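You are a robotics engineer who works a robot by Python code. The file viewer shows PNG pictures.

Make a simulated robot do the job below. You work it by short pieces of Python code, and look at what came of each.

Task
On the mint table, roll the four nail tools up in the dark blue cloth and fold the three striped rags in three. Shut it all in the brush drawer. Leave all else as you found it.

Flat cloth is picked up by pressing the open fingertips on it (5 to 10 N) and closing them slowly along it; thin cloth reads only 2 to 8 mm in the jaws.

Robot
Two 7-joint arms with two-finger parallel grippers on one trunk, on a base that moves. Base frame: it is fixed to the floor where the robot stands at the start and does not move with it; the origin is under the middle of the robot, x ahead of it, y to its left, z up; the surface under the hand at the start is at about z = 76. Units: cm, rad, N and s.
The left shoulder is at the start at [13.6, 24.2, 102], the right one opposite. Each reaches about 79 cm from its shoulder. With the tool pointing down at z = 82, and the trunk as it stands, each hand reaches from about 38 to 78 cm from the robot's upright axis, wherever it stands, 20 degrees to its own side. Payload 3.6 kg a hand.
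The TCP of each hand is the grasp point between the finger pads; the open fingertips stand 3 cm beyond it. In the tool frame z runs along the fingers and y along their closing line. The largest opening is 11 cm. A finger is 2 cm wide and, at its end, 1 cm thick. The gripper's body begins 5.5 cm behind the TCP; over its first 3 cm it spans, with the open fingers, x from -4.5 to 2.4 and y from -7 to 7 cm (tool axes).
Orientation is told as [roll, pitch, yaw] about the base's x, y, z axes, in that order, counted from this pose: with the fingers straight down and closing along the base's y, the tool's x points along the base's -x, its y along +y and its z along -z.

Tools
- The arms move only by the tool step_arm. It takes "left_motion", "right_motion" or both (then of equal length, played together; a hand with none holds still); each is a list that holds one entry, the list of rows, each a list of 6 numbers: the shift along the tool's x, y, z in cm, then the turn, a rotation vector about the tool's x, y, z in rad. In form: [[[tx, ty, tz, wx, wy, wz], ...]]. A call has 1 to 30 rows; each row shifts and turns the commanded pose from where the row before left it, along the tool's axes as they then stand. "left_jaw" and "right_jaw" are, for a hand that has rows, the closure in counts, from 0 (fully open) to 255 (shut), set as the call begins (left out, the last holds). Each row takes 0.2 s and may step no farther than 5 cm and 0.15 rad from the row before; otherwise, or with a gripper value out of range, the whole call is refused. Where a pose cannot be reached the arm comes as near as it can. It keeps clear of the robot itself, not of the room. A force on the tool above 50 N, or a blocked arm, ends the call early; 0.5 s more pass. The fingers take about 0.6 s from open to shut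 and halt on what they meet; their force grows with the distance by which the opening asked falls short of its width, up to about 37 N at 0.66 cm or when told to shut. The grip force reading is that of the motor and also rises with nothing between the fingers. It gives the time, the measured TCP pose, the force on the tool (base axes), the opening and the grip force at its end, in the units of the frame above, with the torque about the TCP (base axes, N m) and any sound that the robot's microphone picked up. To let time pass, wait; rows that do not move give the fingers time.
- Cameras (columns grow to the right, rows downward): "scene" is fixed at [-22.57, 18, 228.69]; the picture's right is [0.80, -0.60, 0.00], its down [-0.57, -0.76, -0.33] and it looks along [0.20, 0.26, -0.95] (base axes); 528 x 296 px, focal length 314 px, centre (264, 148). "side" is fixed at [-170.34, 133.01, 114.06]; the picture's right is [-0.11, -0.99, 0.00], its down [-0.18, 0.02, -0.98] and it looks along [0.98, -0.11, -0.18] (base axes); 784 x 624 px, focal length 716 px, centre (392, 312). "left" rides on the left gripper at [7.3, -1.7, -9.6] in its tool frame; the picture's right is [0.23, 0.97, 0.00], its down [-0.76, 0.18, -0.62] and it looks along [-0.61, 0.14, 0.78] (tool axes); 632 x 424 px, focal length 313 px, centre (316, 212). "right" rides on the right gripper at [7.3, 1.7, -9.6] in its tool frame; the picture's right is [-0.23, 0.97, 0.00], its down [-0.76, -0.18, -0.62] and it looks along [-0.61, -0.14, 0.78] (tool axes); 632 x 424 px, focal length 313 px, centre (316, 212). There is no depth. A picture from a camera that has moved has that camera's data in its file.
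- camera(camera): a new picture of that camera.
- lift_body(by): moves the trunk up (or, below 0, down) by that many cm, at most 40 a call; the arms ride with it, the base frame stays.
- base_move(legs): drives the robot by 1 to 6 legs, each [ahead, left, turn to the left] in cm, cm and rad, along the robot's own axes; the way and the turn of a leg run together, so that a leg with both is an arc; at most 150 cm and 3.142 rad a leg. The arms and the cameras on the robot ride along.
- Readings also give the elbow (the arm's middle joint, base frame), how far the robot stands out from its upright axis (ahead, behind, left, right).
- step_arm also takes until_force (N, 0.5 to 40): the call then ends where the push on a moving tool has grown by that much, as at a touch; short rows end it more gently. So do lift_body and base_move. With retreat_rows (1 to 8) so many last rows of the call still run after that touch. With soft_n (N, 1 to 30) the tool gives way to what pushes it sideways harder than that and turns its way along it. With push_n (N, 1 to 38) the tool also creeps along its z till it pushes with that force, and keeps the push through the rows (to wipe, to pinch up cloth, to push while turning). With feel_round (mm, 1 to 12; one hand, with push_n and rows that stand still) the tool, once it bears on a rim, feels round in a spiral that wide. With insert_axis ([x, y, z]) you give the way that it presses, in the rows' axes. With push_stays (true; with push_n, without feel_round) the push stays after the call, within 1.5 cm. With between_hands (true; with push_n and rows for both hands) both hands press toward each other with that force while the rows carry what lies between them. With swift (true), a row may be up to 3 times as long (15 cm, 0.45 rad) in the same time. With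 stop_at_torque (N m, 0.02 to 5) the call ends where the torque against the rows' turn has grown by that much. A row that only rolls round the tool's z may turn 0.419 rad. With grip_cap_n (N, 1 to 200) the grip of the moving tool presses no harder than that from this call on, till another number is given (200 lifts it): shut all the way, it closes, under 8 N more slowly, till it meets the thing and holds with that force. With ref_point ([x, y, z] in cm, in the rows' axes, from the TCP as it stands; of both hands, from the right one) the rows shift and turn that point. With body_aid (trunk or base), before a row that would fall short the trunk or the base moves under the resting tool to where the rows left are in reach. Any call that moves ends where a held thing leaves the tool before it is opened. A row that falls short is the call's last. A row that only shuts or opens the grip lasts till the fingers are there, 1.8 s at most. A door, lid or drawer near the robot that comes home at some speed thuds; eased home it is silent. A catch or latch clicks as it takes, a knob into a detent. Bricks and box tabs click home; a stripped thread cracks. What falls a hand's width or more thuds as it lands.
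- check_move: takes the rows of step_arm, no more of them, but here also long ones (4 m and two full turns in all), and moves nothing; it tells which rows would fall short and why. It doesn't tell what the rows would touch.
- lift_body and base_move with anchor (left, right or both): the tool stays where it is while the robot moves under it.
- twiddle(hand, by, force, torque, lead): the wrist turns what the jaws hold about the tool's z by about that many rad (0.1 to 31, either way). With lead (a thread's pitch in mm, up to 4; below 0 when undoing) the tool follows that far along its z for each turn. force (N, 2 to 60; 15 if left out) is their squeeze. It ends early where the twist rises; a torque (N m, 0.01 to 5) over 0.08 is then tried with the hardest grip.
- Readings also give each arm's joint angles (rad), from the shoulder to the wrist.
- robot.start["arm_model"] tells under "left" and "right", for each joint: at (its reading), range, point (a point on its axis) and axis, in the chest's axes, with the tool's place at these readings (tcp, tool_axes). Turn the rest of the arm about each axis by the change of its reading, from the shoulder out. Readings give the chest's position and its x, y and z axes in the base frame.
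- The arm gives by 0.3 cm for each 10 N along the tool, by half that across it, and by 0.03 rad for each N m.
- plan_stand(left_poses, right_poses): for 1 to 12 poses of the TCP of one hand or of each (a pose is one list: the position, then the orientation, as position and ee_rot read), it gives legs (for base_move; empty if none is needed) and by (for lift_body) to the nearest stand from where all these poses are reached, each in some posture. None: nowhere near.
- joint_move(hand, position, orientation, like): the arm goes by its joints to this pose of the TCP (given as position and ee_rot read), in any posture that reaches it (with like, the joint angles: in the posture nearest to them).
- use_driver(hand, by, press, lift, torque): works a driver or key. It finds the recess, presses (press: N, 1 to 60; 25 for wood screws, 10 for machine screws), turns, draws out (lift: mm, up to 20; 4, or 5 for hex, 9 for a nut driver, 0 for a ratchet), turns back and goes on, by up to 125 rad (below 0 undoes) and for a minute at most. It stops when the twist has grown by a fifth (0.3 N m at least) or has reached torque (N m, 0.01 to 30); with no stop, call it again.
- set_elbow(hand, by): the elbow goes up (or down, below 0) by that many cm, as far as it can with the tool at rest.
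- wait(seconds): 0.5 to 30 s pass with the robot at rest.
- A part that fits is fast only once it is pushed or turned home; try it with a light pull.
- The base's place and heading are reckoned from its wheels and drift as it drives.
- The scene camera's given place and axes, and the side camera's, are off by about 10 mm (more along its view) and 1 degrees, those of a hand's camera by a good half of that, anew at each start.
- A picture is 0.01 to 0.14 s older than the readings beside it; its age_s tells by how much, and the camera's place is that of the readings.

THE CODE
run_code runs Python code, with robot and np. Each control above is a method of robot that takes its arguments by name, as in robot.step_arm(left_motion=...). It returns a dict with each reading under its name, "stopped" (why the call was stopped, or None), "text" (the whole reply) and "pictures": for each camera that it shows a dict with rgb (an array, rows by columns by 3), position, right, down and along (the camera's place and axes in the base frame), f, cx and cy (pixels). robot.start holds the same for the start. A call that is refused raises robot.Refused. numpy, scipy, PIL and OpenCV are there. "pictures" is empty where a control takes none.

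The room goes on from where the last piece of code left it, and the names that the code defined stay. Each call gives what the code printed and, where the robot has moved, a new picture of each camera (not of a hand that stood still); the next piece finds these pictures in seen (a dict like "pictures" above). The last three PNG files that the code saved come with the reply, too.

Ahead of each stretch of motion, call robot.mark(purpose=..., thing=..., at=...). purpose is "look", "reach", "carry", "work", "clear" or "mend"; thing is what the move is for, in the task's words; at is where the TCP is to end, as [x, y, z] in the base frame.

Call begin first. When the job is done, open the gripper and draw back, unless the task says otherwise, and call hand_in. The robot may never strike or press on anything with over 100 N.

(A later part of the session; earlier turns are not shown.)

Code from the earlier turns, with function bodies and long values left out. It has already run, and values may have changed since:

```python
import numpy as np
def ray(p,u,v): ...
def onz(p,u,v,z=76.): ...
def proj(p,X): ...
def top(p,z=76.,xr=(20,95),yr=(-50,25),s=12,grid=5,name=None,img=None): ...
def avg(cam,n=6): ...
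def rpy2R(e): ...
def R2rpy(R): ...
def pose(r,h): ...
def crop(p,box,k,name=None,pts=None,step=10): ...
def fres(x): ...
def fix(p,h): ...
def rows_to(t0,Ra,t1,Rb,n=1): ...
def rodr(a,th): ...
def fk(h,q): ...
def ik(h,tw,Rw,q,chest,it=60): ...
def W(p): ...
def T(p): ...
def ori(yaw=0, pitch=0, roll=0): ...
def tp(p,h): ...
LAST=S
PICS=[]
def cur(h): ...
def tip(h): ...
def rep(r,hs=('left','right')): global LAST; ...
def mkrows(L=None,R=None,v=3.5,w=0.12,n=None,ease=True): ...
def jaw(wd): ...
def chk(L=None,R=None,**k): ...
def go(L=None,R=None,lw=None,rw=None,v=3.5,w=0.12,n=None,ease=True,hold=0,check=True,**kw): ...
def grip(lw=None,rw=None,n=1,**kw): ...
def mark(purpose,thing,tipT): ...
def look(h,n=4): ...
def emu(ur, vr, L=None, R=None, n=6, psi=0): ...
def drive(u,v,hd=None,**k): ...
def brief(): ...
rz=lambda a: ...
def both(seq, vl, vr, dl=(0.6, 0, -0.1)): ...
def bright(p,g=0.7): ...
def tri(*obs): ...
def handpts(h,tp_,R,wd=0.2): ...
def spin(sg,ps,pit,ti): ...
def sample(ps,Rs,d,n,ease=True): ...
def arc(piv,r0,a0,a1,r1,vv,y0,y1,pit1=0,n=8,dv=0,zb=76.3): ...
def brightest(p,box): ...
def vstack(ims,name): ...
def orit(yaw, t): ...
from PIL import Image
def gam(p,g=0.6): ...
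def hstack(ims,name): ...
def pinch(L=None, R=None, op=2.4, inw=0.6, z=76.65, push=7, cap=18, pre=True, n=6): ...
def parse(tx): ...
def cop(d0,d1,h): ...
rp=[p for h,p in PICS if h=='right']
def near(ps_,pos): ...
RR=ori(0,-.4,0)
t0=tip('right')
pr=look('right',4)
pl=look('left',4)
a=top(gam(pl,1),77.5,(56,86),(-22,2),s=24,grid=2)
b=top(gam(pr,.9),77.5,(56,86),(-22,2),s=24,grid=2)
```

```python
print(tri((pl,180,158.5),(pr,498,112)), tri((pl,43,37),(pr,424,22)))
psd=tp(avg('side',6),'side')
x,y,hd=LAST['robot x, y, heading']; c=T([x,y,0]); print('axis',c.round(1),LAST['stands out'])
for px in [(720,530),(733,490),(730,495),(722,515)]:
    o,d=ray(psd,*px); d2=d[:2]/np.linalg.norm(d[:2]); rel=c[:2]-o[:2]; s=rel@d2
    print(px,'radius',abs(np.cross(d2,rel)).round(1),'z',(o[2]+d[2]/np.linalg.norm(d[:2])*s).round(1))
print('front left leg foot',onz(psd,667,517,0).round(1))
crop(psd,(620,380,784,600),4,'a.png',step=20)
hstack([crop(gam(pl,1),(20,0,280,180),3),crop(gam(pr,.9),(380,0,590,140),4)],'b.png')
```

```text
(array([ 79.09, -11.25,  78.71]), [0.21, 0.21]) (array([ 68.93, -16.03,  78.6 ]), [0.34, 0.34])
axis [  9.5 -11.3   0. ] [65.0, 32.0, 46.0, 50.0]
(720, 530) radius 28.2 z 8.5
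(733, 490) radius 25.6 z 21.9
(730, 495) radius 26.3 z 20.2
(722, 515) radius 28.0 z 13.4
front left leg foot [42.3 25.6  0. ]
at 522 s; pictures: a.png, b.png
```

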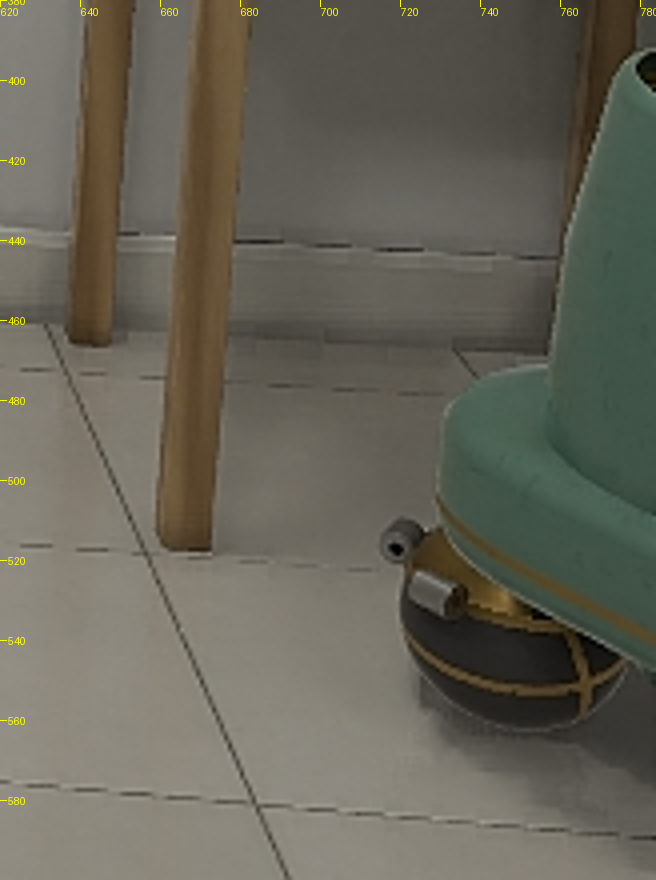

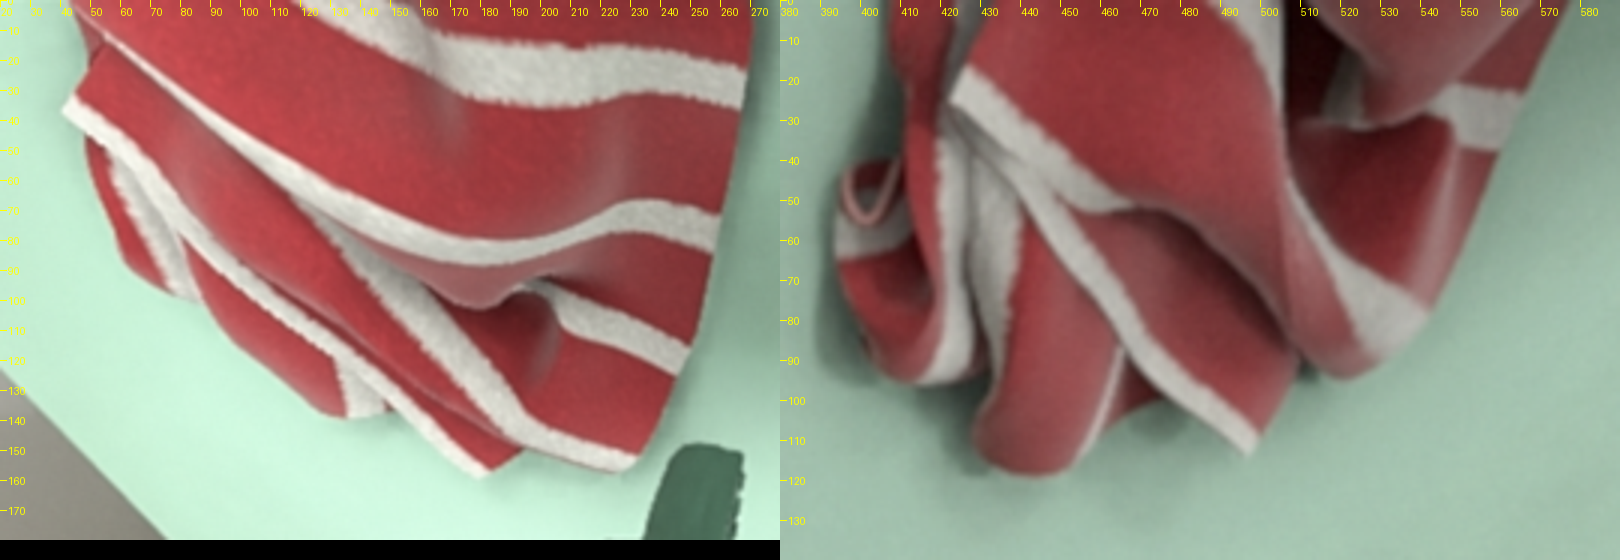

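```python
def edgedir(a,b):
    ns=[]
    for p,q0,q1 in(a,b):
        o,d0=ray(p,*q0); o,d1=ray(p,*q1); ns.append(np.cross(d0,d1))
    d=np.cross(*ns); d/=np.linalg.norm(d)
    p,q0,q1=a; o,d0=ray(p,*q0); o,d1=ray(p,*q1)
    return d if d@(d1/np.linalg.norm(d1)-d0/np.linalg.norm(d0))>0 else -d
e1=edgedir((pl,(179,159.5),(150,134)),(pr,(498,114),(472,96)))
e2=edgedir((pl,(180,159),(193,150)),(pr,(499,113),(509,90)))
n_=np.cross(e1,e2); print(e1.round(2),e2.round(2),(e1@e2).round(2),(n_/np.linalg.norm(n_)).round(2))
```

```text
[-0.83 -0.55 -0.12] [-0.29  0.79 -0.54] -0.12 [ 0.39 -0.42 -0.82]
at 522 s; pictures: none, as the robot has not moved
```

```python
RR=ori(0.15,-.25,.45)
mark('reach','red striped rag',[77.6,-10.8,77.9])
zt=RR[:,2]; print(zt.round(2),RR[:,1].round(2))
P1=np.array([77.6,-10.8,77.9])
L=[([70,10,88],ori(-.5,-.2,-.3))]
R=[(P1-4*zt+[0,-.6,.3],RR)]
print(chk(L,R+[(P1,RR)]))
r=go(L,R,rw=3.2)
pr=look('right',4)
uv,_=proj(pr,np.array([[79.1,-11.25,78.7],P1]))
crop(gam(pr,.8),(220,40,450,260),4,'a.png',pts=uv)
```

```text
[ 0.25  0.42 -0.87] [-0.14  0.91  0.4 ]
7 rows: every row is in reach
t=523.7 stopped=None
 left: tcp[69.41, 10.87, 90.86] tip[70.0, 10.01, 88.05] rpy[-0.17, -0.31, -0.44] F[0.8, -0.3, 0.5] w=4.0 gf=0.0 q[2.2, 0.9, -1.8, 1.7, 2.2, -1.4, 0.8]
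 right: tcp[75.87, -14.26, 84.27] tip[76.61, -13.01, 81.64] rpy[0.42, -0.29, 0.03] F[0.6, 0.8, 0.5] w=3.19 gf=0.1 q[2.0, 0.4, -1.7, 1.4, -1.8, 1.1, -2.6]
 {"left joints allow a turn about the tool's z of": [4.014, -2.618], "right joints allow a turn about the tool's z of": [6.109, -0.349]}
at 524 s; pictures: scene, right, left, side, a.png
```

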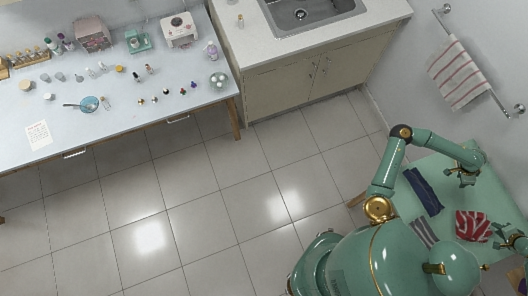

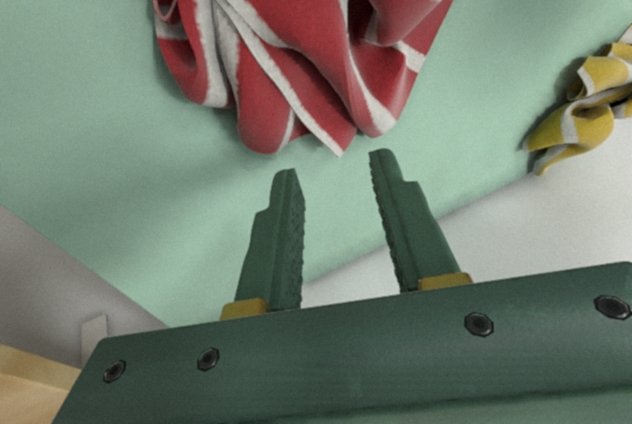

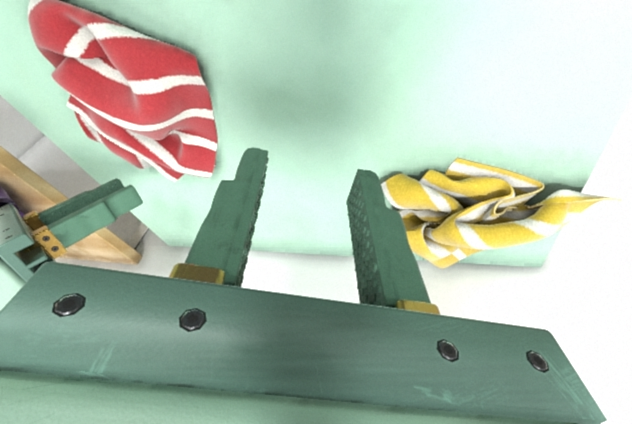

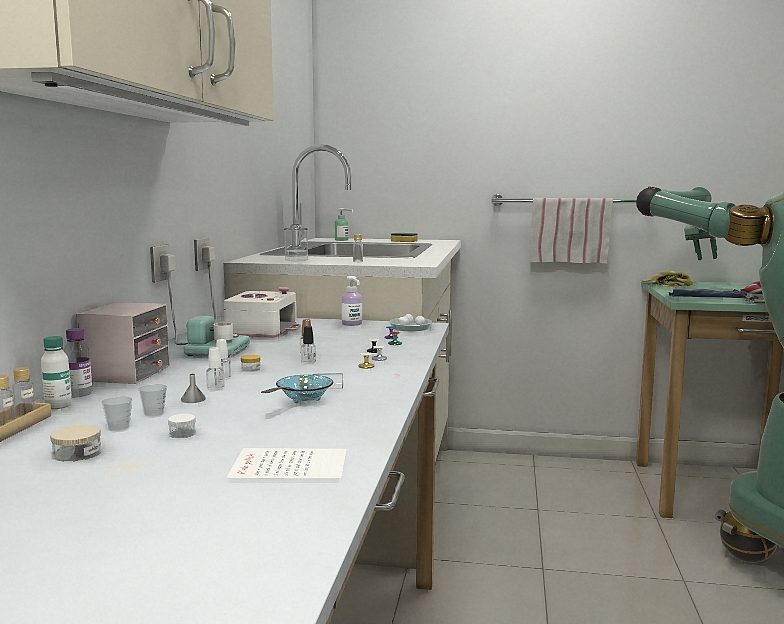

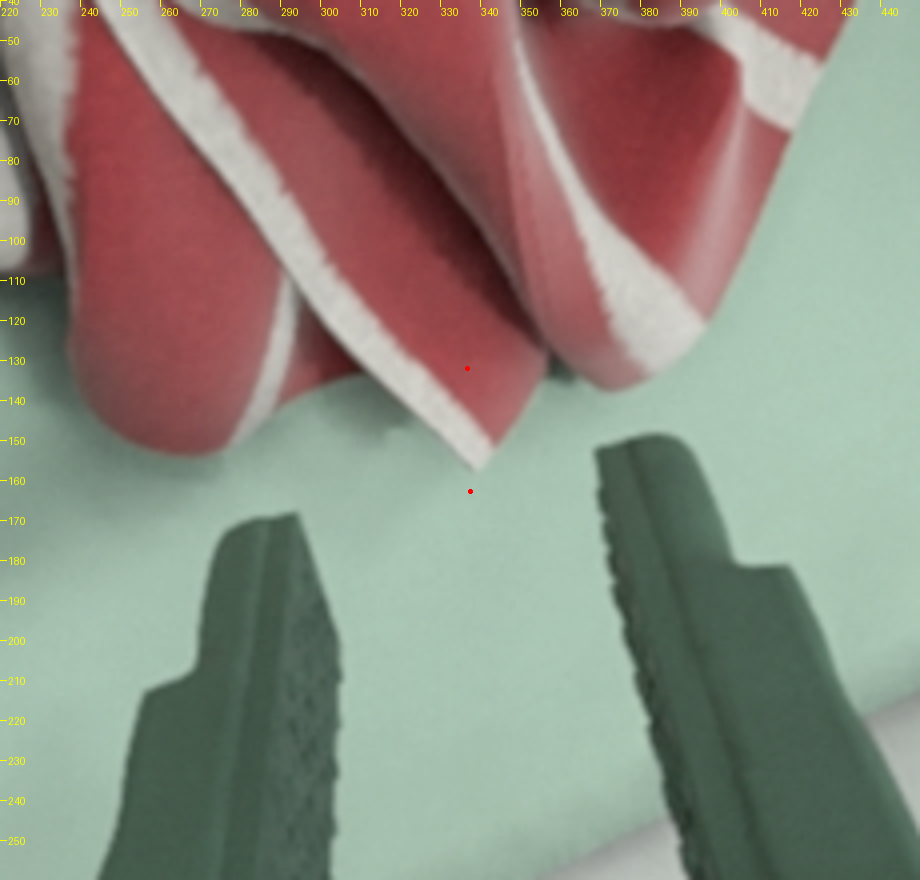

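```python
pl=look('left',3)
X,e=tri((pr,339.5,157),(pl,177,179),(rp[-1] if False else [p for h,p in PICS if h=='right'][-2],498,114)); print(X,e)
P1=X+np.array([-1.3,0.15,-0.65])
P1[2]=max(P1[2],77.95); print(P1)
r=go(R=[(P1-1.8*zt+[0,-.5,0],RR),(P1,RR)],rw=3.7,v=1.3,until_force=4)
r=go(R=[(tip('right')+[0,.35,-.6],None)],n=5,ease=False,hold=3,rw=0,grip_cap_n=18,check=False)
pr=look('right',3)
crop(gam(pr,.8),(220,40,450,260),4,'a.png')
```

```text
[ 79.37 -10.98  78.36] [0.24, 0.2, 0.11]
[ 78.07 -10.83  77.95]
t=526.0 stopped=None
 right: tcp[77.34, -12.1, 80.61] tip[78.08, -10.83, 78.0] rpy[0.43, -0.29, 0.03] F[0.5, 0.5, 0.7] w=3.69 gf=0.1 q[1.9, 0.3, -1.7, 1.2, -1.8, 1.1, -2.6]
 {"right joints allow a turn about the tool's z of": [6.109, -0.349]}
t=528.1 stopped=None
 right: tcp[77.39, -11.76, 80.08] tip[78.14, -10.48, 77.48] rpy[0.44, -0.29, 0.03] F[0.3, 0.8, 0.5] w=0.19 gf=19.2 q[1.9, 0.3, -1.7, 1.2, -1.8, 1.1, -2.6]
 {'left_mean force': [0.6, -0.34, 0.26], 'right_mean force': [0.74, 0.47, 0.65], "right joints allow a turn about the tool's z of": [6.109, -0.349]}
at 528 s; pictures: scene, right, side, a.png
```

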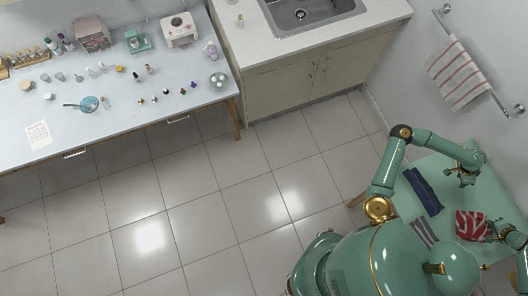

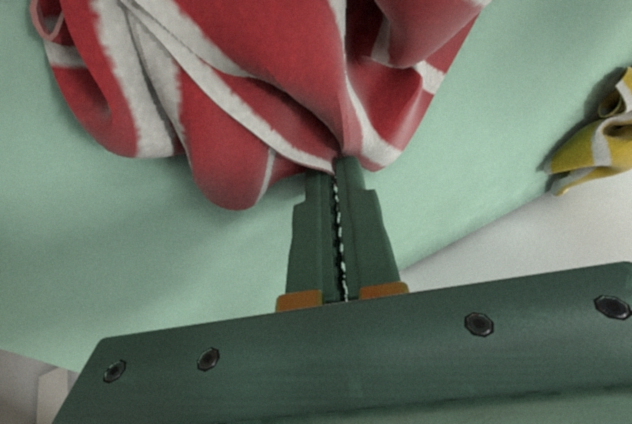

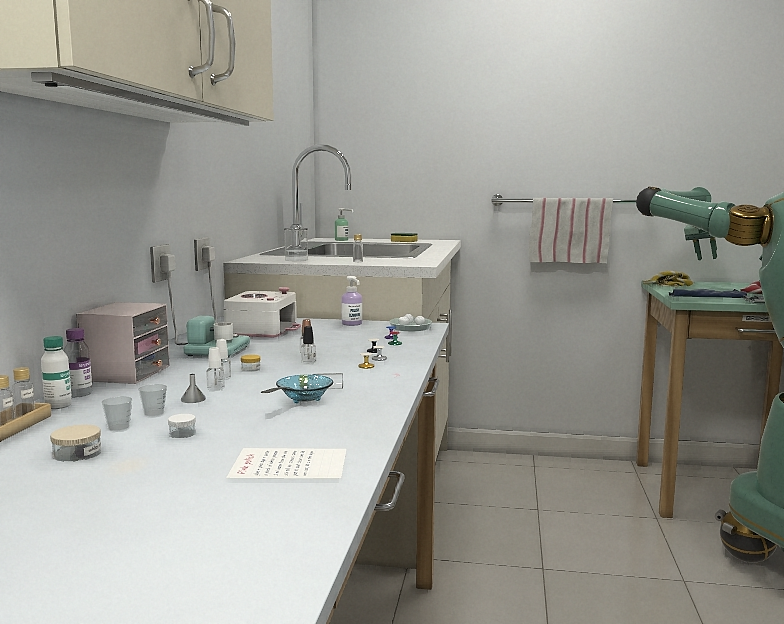

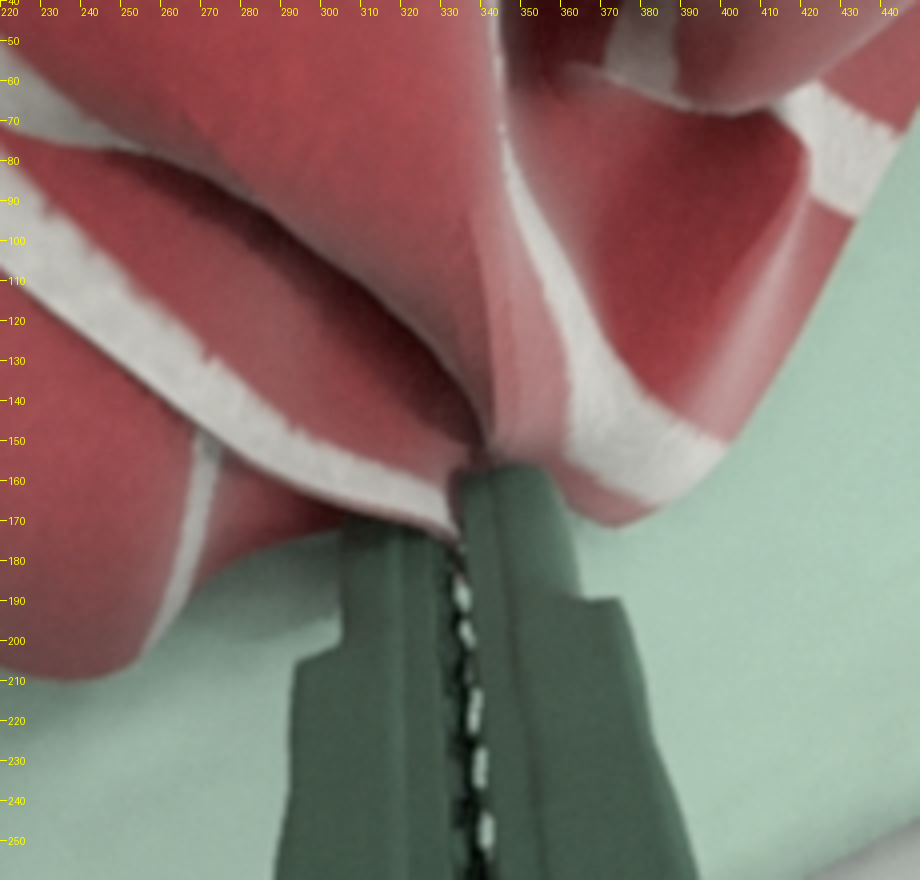

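```python
mark('work','red striped rag',[70,-19,106])
L=[([69,9,89],ori(-1.0,-.15,-.5)),([69,6,88],ori(-1.57,-.05,-.75))]
R=[([75,-13,90],ori(-.4,-.3,.4)),([70,-19,106],ori(-1.57,-.45,.25))]
print(chk(L,R))
r=go(L,R,v=3)
pr=look('right',2); pl=look('left',3); ps=avg('scene',4)
hstack([Image.fromarray(gam(pl,1)['rgb']),crop(gam(ps),(430,180,528,280),4)],'a.png')
```

```text
15 rows: every row is in reach
t=531.6 stopped=None
 left: tcp[68.79, 8.06, 90.13] tip[68.94, 6.01, 87.95] rpy[0.04, -0.76, -1.56] F[1.4, 0.2, 0.9] w=4.0 gf=0.1 q[1.9, 1.0, -1.5, 1.6, 2.5, -1.4, -0.6]
 right: tcp[68.71, -19.53, 108.57] tip[69.99, -18.88, 105.94] rpy[0.44, 0.24, -1.57] F[0.8, 0.1, 0.5] w=0.19 gf=19.4 q[2.5, 0.5, -1.6, 1.6, -1.9, 1.7, -0.9]
 {"left joints allow a turn about the tool's z of": [3.316, -3.84], "right joints allow a turn about the tool's z of": [4.363, -2.094]}
at 535 s; pictures: scene, right, left, side, a.png
```

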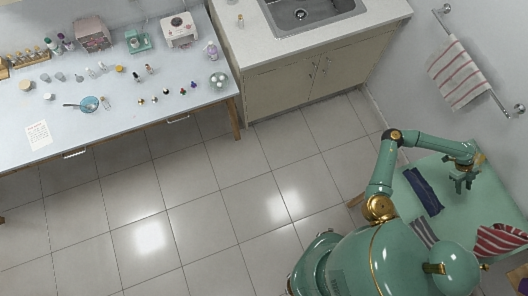

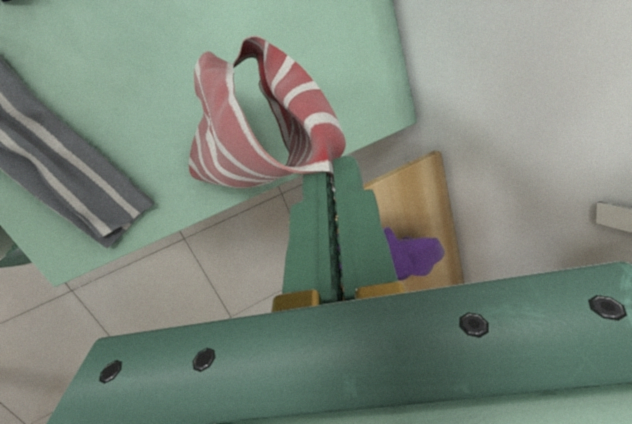

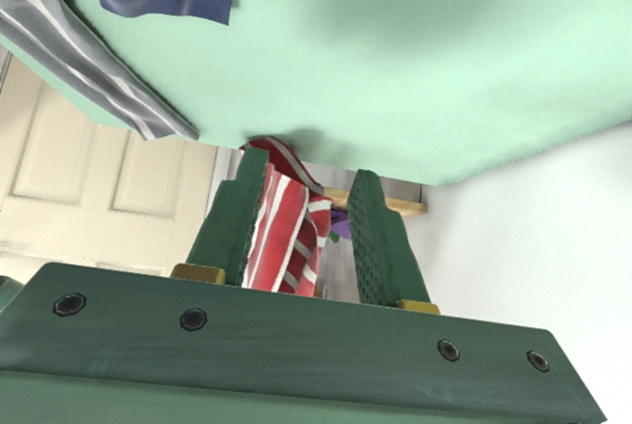

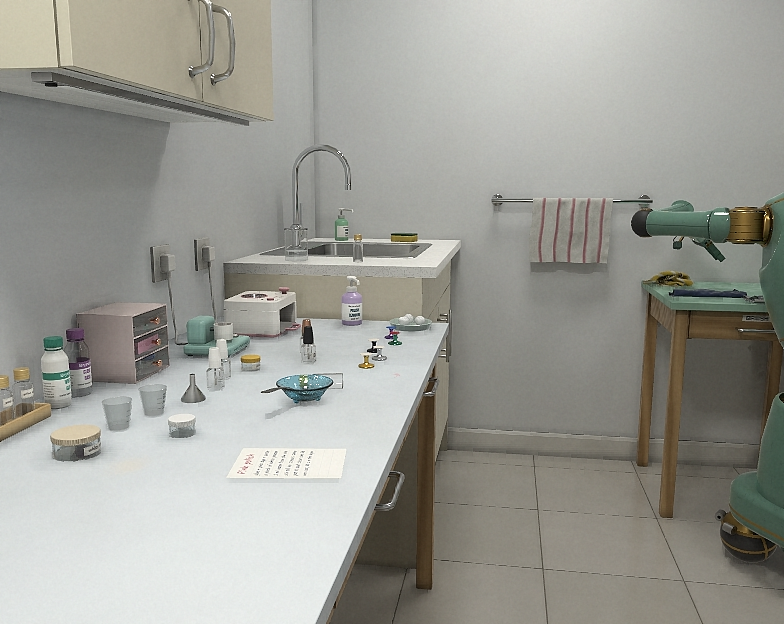

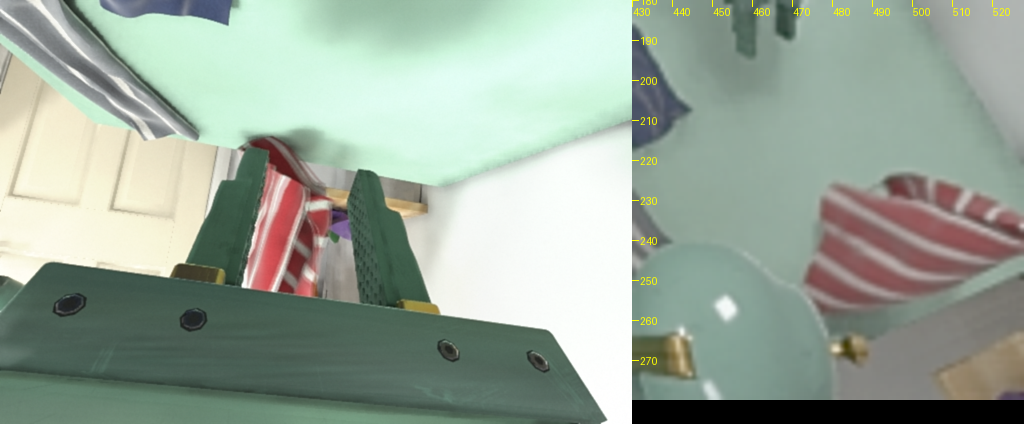

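```python
pr=look('right',4); pl=look('left',4)
hstack([crop(gam(pl,1),(230,120,350,300),5),crop(gam(pr,.9),(180,20,350,200),5)],'a.png')
```

```text
at 535 s; pictures: a.png
```

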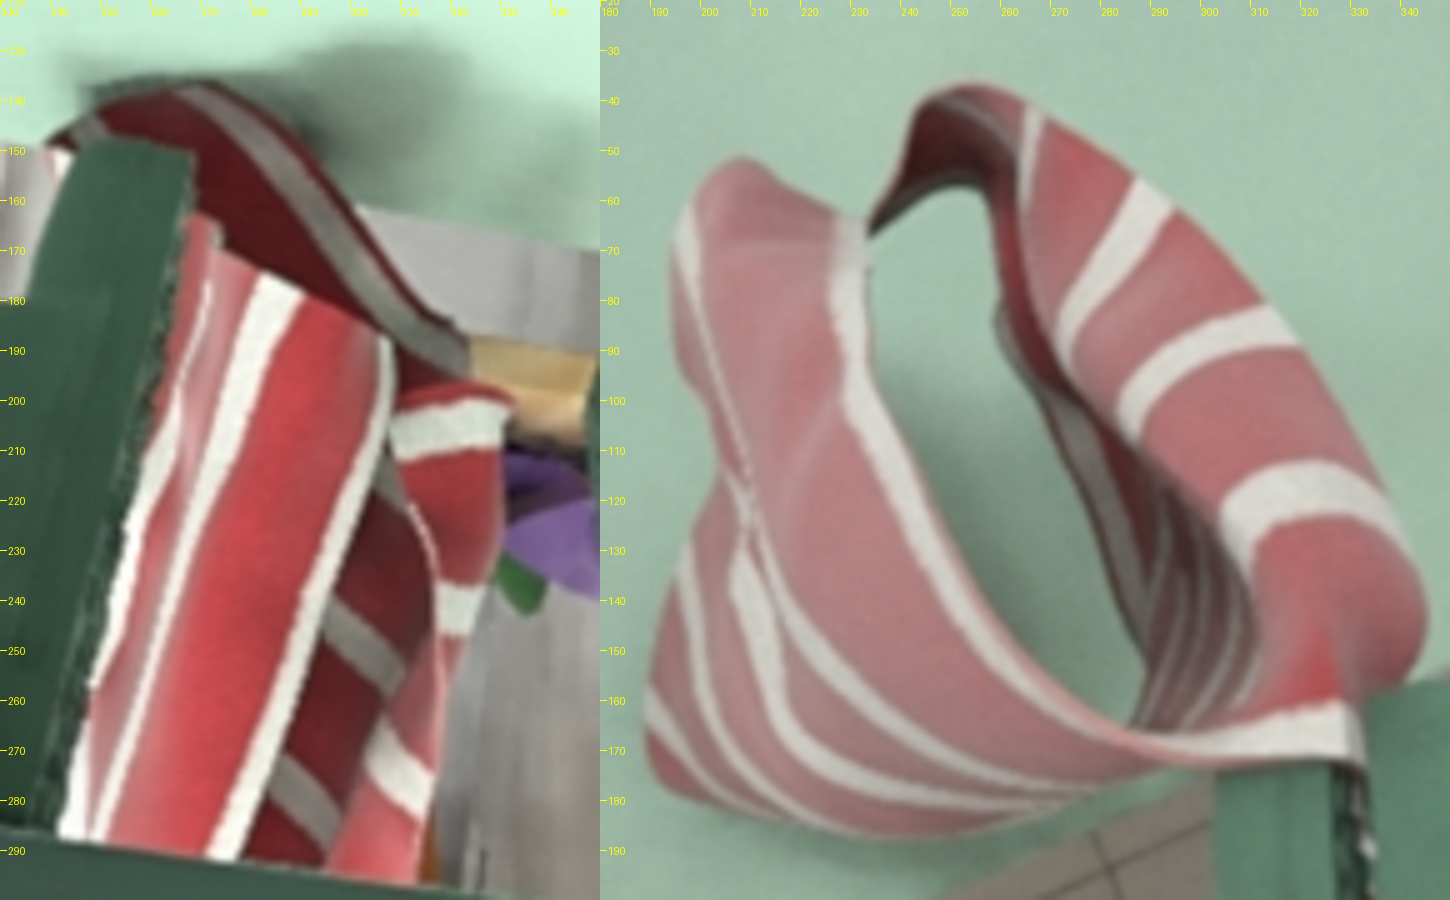

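```python
pl=look('left',3); pr=look('right',3)
print(tip('left'),tip('right'))
```

```text
[68.94422903  6.00640417 87.9493549 ] [ 69.99482346 -18.8788991  105.93922115]
at 535 s; pictures: none, as the robot has not moved
```

```python
ps=look('scene',4); pd=look('side',3)
crop(gam(pl),(150,60,450,330),3,'a.png')
crop(gam(pr),(100,0,500,300),3,'b.png')
crop(ps,(390,170,528,296),6,'c.png')
print(tri((pl,306,187),(pr,233,63)))
```

```text
(array([ 71.4 , -11.53,  84.45]), [0.08, 0.08])
at 535 s; pictures: a.png, b.png, c.png
```

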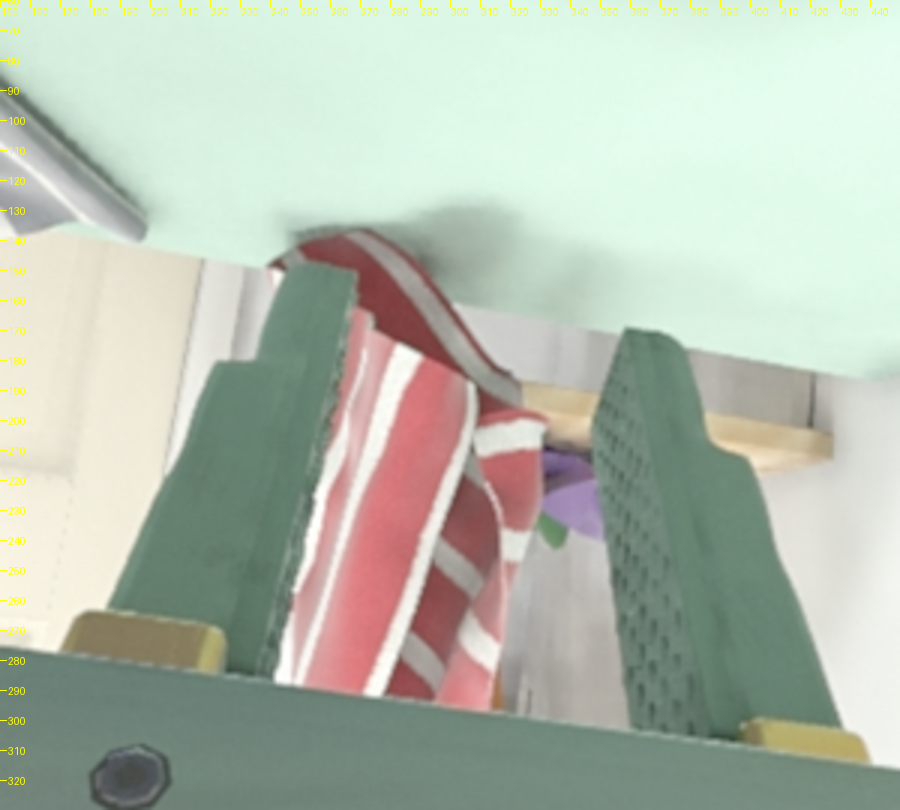

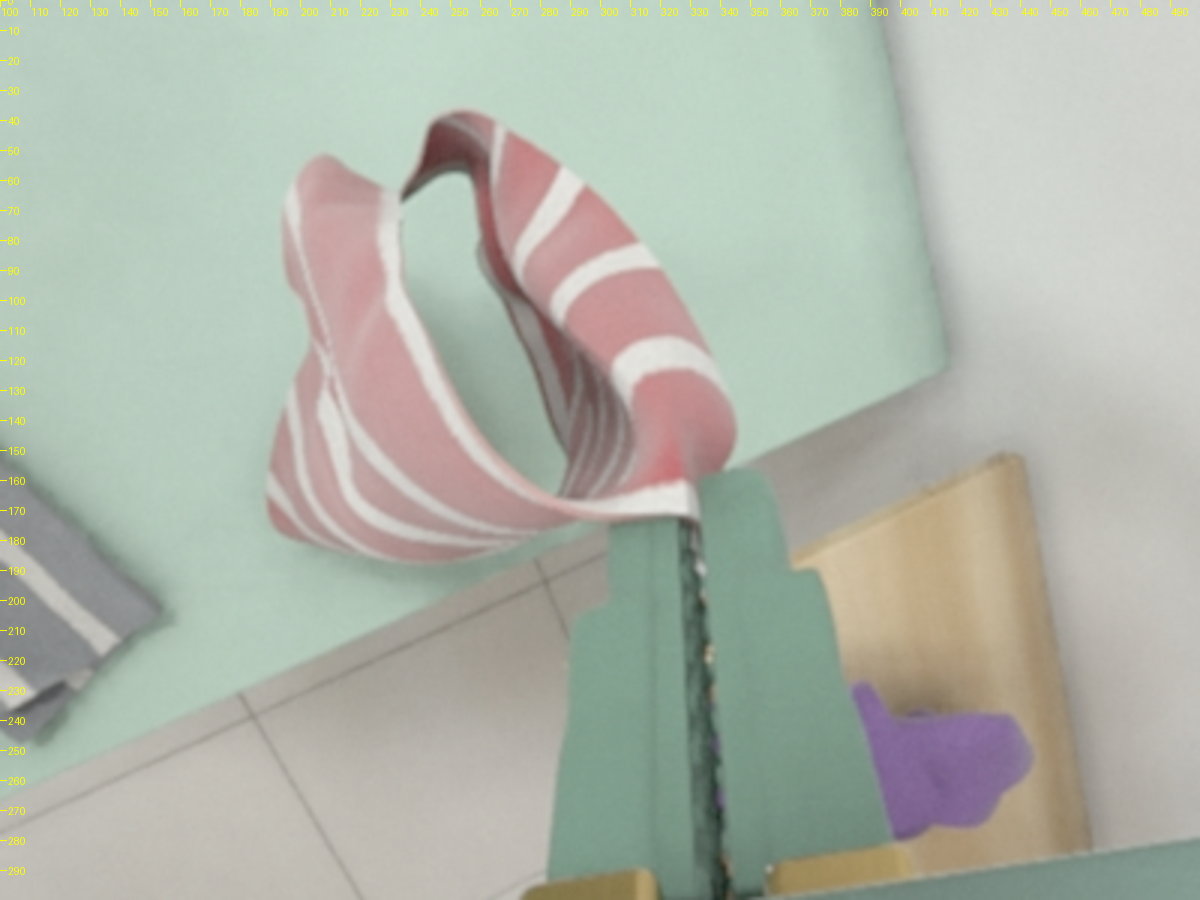

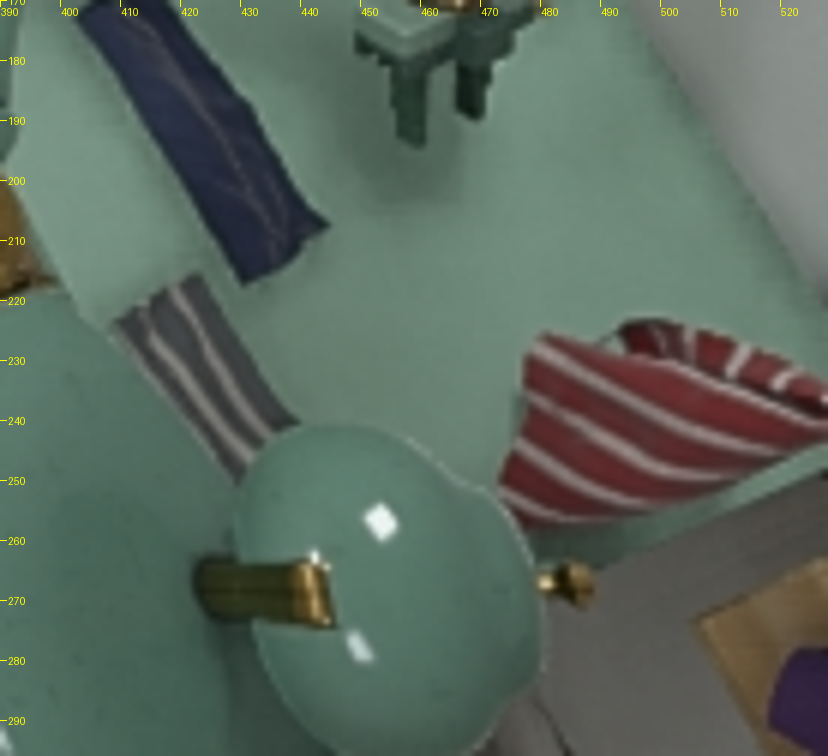

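```python
print('stripe2 end',tri((pl,283,175),(pr,198,62)))
print('other corner',tri((pl,308,203),(pr,233,67)))
print('other 2',tri((pl,331,199),(pr,250,55)),tri((pl,331,199),(pr,252,38)),tri((pl,331,199),(pr,265,42)))
print('scene white corner',proj(ps,[[71.4,-11.5,84.45]])[0])
for q in [(233,90),(245,125),(262,150)]:
    best=min([(max(tri((pl,x,y),(pr,*q))[1]),x,y) for x,y in zip(np.interp(np.arange(190,291),[190,210,230,250,290],[307,306,299,292,278]),np.arange(190,291))])
    print(q,best,tri((pl,best[1],best[2]),(pr,*q)))
crop(gam(pl),(260,150,350,260),9,'a.png')
crop(gam(pr),(180,25,300,130),9,'b.png')
```

```text
stripe2 end (array([ 68.58, -10.38,  83.87]), [0.13, 0.13])
other corner (array([ 71.45, -11.91,  85.96]), [0.36, 0.36])
other 2 (array([ 73.65, -11.35,  85.23]), [0.44, 0.44]) (array([ 73.86, -10.19,  85.57]), [0.05, 0.05]) (array([ 74.49, -10.95,  85.52]), [0.5, 0.5])
scene white corner [[485.86150067 222.20914178]]
(233, 90) (0.56, np.float64(278.0), np.int64(290)) (array([ 69.55, -13.9 ,  95.3 ]), [0.56, 0.56])
(245, 125) (0.79, np.float64(278.0), np.int64(290)) (array([ 69.56, -16.29,  95.54]), [0.79, 0.79])
(262, 150) (0.71, np.float64(278.0), np.int64(290)) (array([ 69.86, -18.36,  95.76]), [0.71, 0.71])
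at 535 s; pictures: a.png, b.png
```

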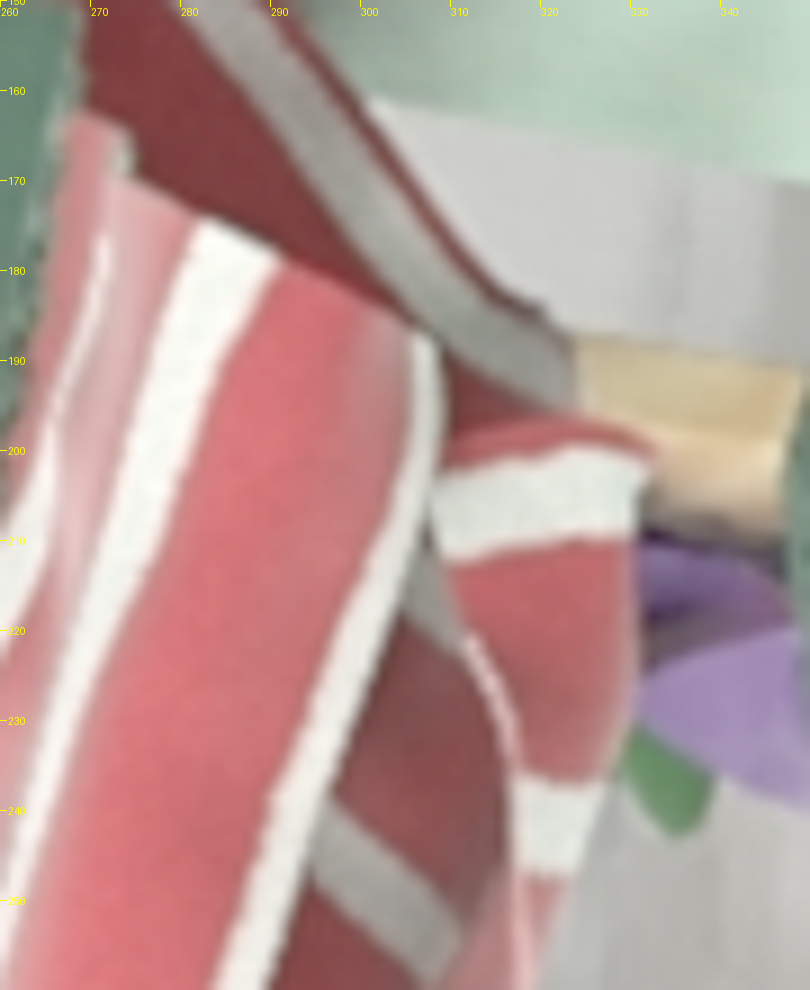

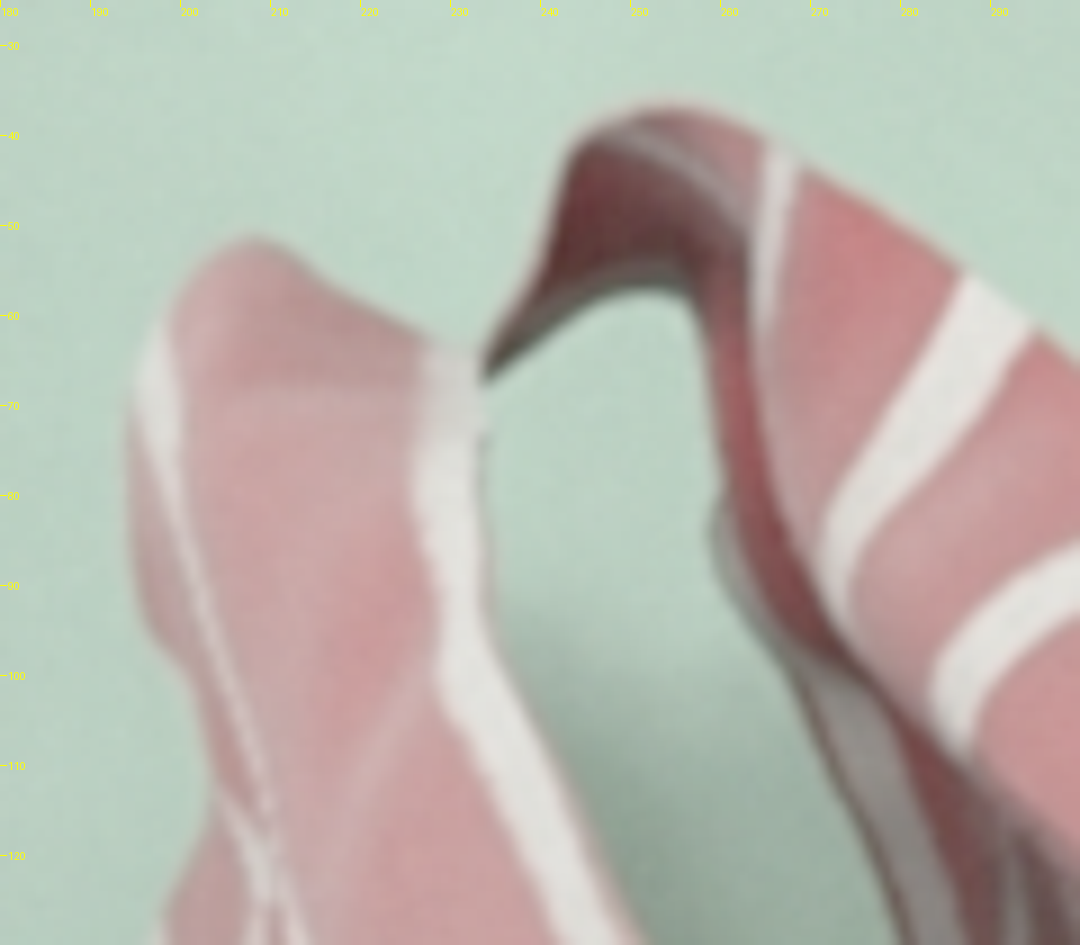

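```python
def online(p,x,y,A=(-11.3,84.5),B=(-17.5,105.9)):
    o,d=ray(p,x,y); n=np.array([0,B[1]-A[1],-(B[0]-A[0])]); t=(n@(np.array([0,*A])-o))/(n@d); return (o+t*d).round(2)
for q in [(307,188),(308,200),(305,212),(300,228),(294,245),(289,258),(284,272),(279,290)]: print('white',q,online(pl,*q))
for q in [(308,203),(311,220),(317,235),(317,255),(315,275),(312,295)]: print('side',q,online(pl,*q))
for q in [(272,170),(268,200),(262,240),(255,270)]: print('nearwall',q,online(pl,*q,A=(-13,84.5),B=(-18.5,105.9)))
Rl=ori(-1.57,-.05,-1.0)
print(Rl.round(2))
print(chk(L=[((69.3,-9.5,93),Rl),((69.3,-14.5,90.3),Rl),((69.4,-13.2,84.8),Rl)]))
print(pl['position'],pr['position'],LAST.keys())
```

```text
white (307, 188) [ 71.41 -11.32  84.57]
white (308, 200) [ 71.73 -11.66  85.74]
white (305, 212) [ 71.63 -12.02  86.99]
white (300, 228) [ 71.39 -12.51  88.68]
white (294, 245) [ 71.06 -13.04  90.51]
white (289, 258) [ 70.77 -13.45  91.92]
white (284, 272) [ 70.48 -13.89  93.46]
white (279, 290) [ 70.27 -14.47  95.43]
side (308, 203) [ 71.78 -11.75  86.04]
side (311, 220) [ 72.41 -12.23  87.71]
side (317, 235) [ 73.33 -12.65  89.16]
side (317, 255) [ 73.71 -13.26  91.25]
side (315, 275) [ 73.88 -13.88  93.41]
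side (312, 295) [ 73.95 -14.52  95.62]
nearwall (272, 170) [ 67.64 -12.61  82.97]
nearwall (268, 200) [ 67.7  -13.41  86.09]
nearwall (262, 240) [ 67.72 -14.51  90.36]
nearwall (255, 270) [ 67.46 -15.35  93.66]
[[-0.    1.    0.05]
 [ 0.54  0.04 -0.84]
 [-0.84  0.03 -0.54]]
9 rows: every row is in reach
[66.61388496 20.09945369 91.783774  ] [ 65.87329582 -14.35240481 119.05283239] dict_keys(['stopped', 'text', 't', 'left_position', 'left_ee_rot', 'left_force', 'left_ft_torque', 'left_grip_width', 'left_grip_force', 'left_joint angles', 'left_elbow', 'right_position', 'right_ee_rot', 'right_force', 'right_ft_torque', 'right_grip_width', 'right_grip_force', 'right_joint angles', 'right_elbow', 'trunk travel left (down, up)', 'robot x, y, heading', 'stands out', 'chest position', 'chest axes', 'pictures', 'arm_model', "right joints allow a turn about the tool's z of", 'stopped in row 5 (right hand)', 'left_mean force', 'right_mean force', "left joints allow a turn about the tool's z of", 'stopped in row 3 (right hand)', 'stopped in row 14 (right hand)', 'stopped in row 2 (right hand)', 'stopped in row 13 (right hand)', 'stopped in row 6 (right hand)', 'stopped in row 1 (right hand)', 'stopped in row 4 (left hand)', 'stopped in row 3 (left hand)', 'stopped in row 6 (left hand)'])
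at 535 s; pictures: scene, side
```

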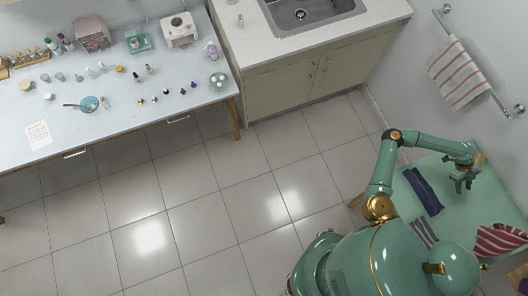

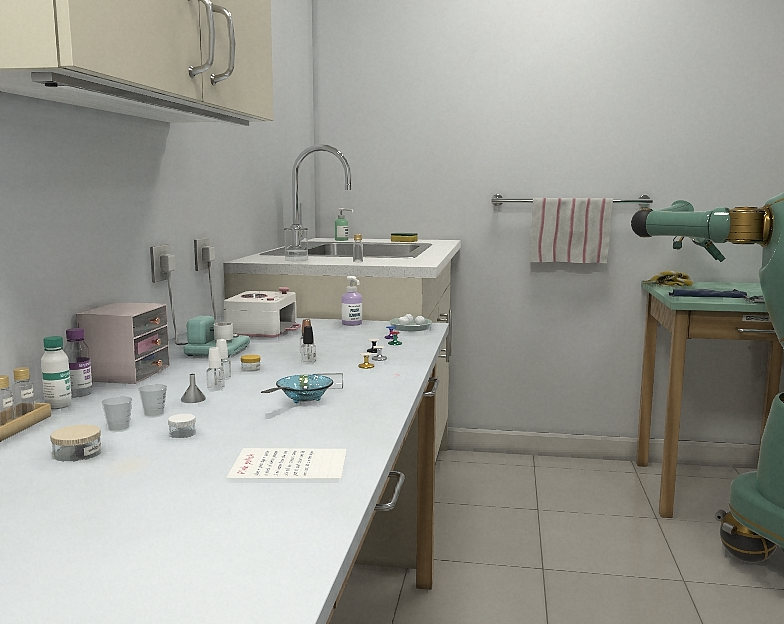

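```python
Rl=ori(-1.57,0,-1.0)
mark('reach','red striped rag',(69.3,-13.2,84.8))
go(L=[((69.1,-8.6,93.2),Rl)],lw=5.2)
pl=look('left',3); pr=look('right',3)
crop(gam(pl),(170,60,470,330),3,'a.png')
crop(gam(pr),(100,0,500,300),3,'b.png')
```

```text
t=536.5 stopped=None
 left: tcp[69.03, -6.07, 94.85] tip[69.02, -8.6, 93.23] rpy[0.0, -1.0, -1.58] F[1.2, 0.4, 0.4] w=5.21 gf=0.0 q[1.9, 0.7, -1.4, 1.6, 2.5, -1.1, -0.6]
 {"left joints allow a turn about the tool's z of": [3.491, -3.84]}
at 537 s; pictures: scene, left, side, a.png, b.png
```

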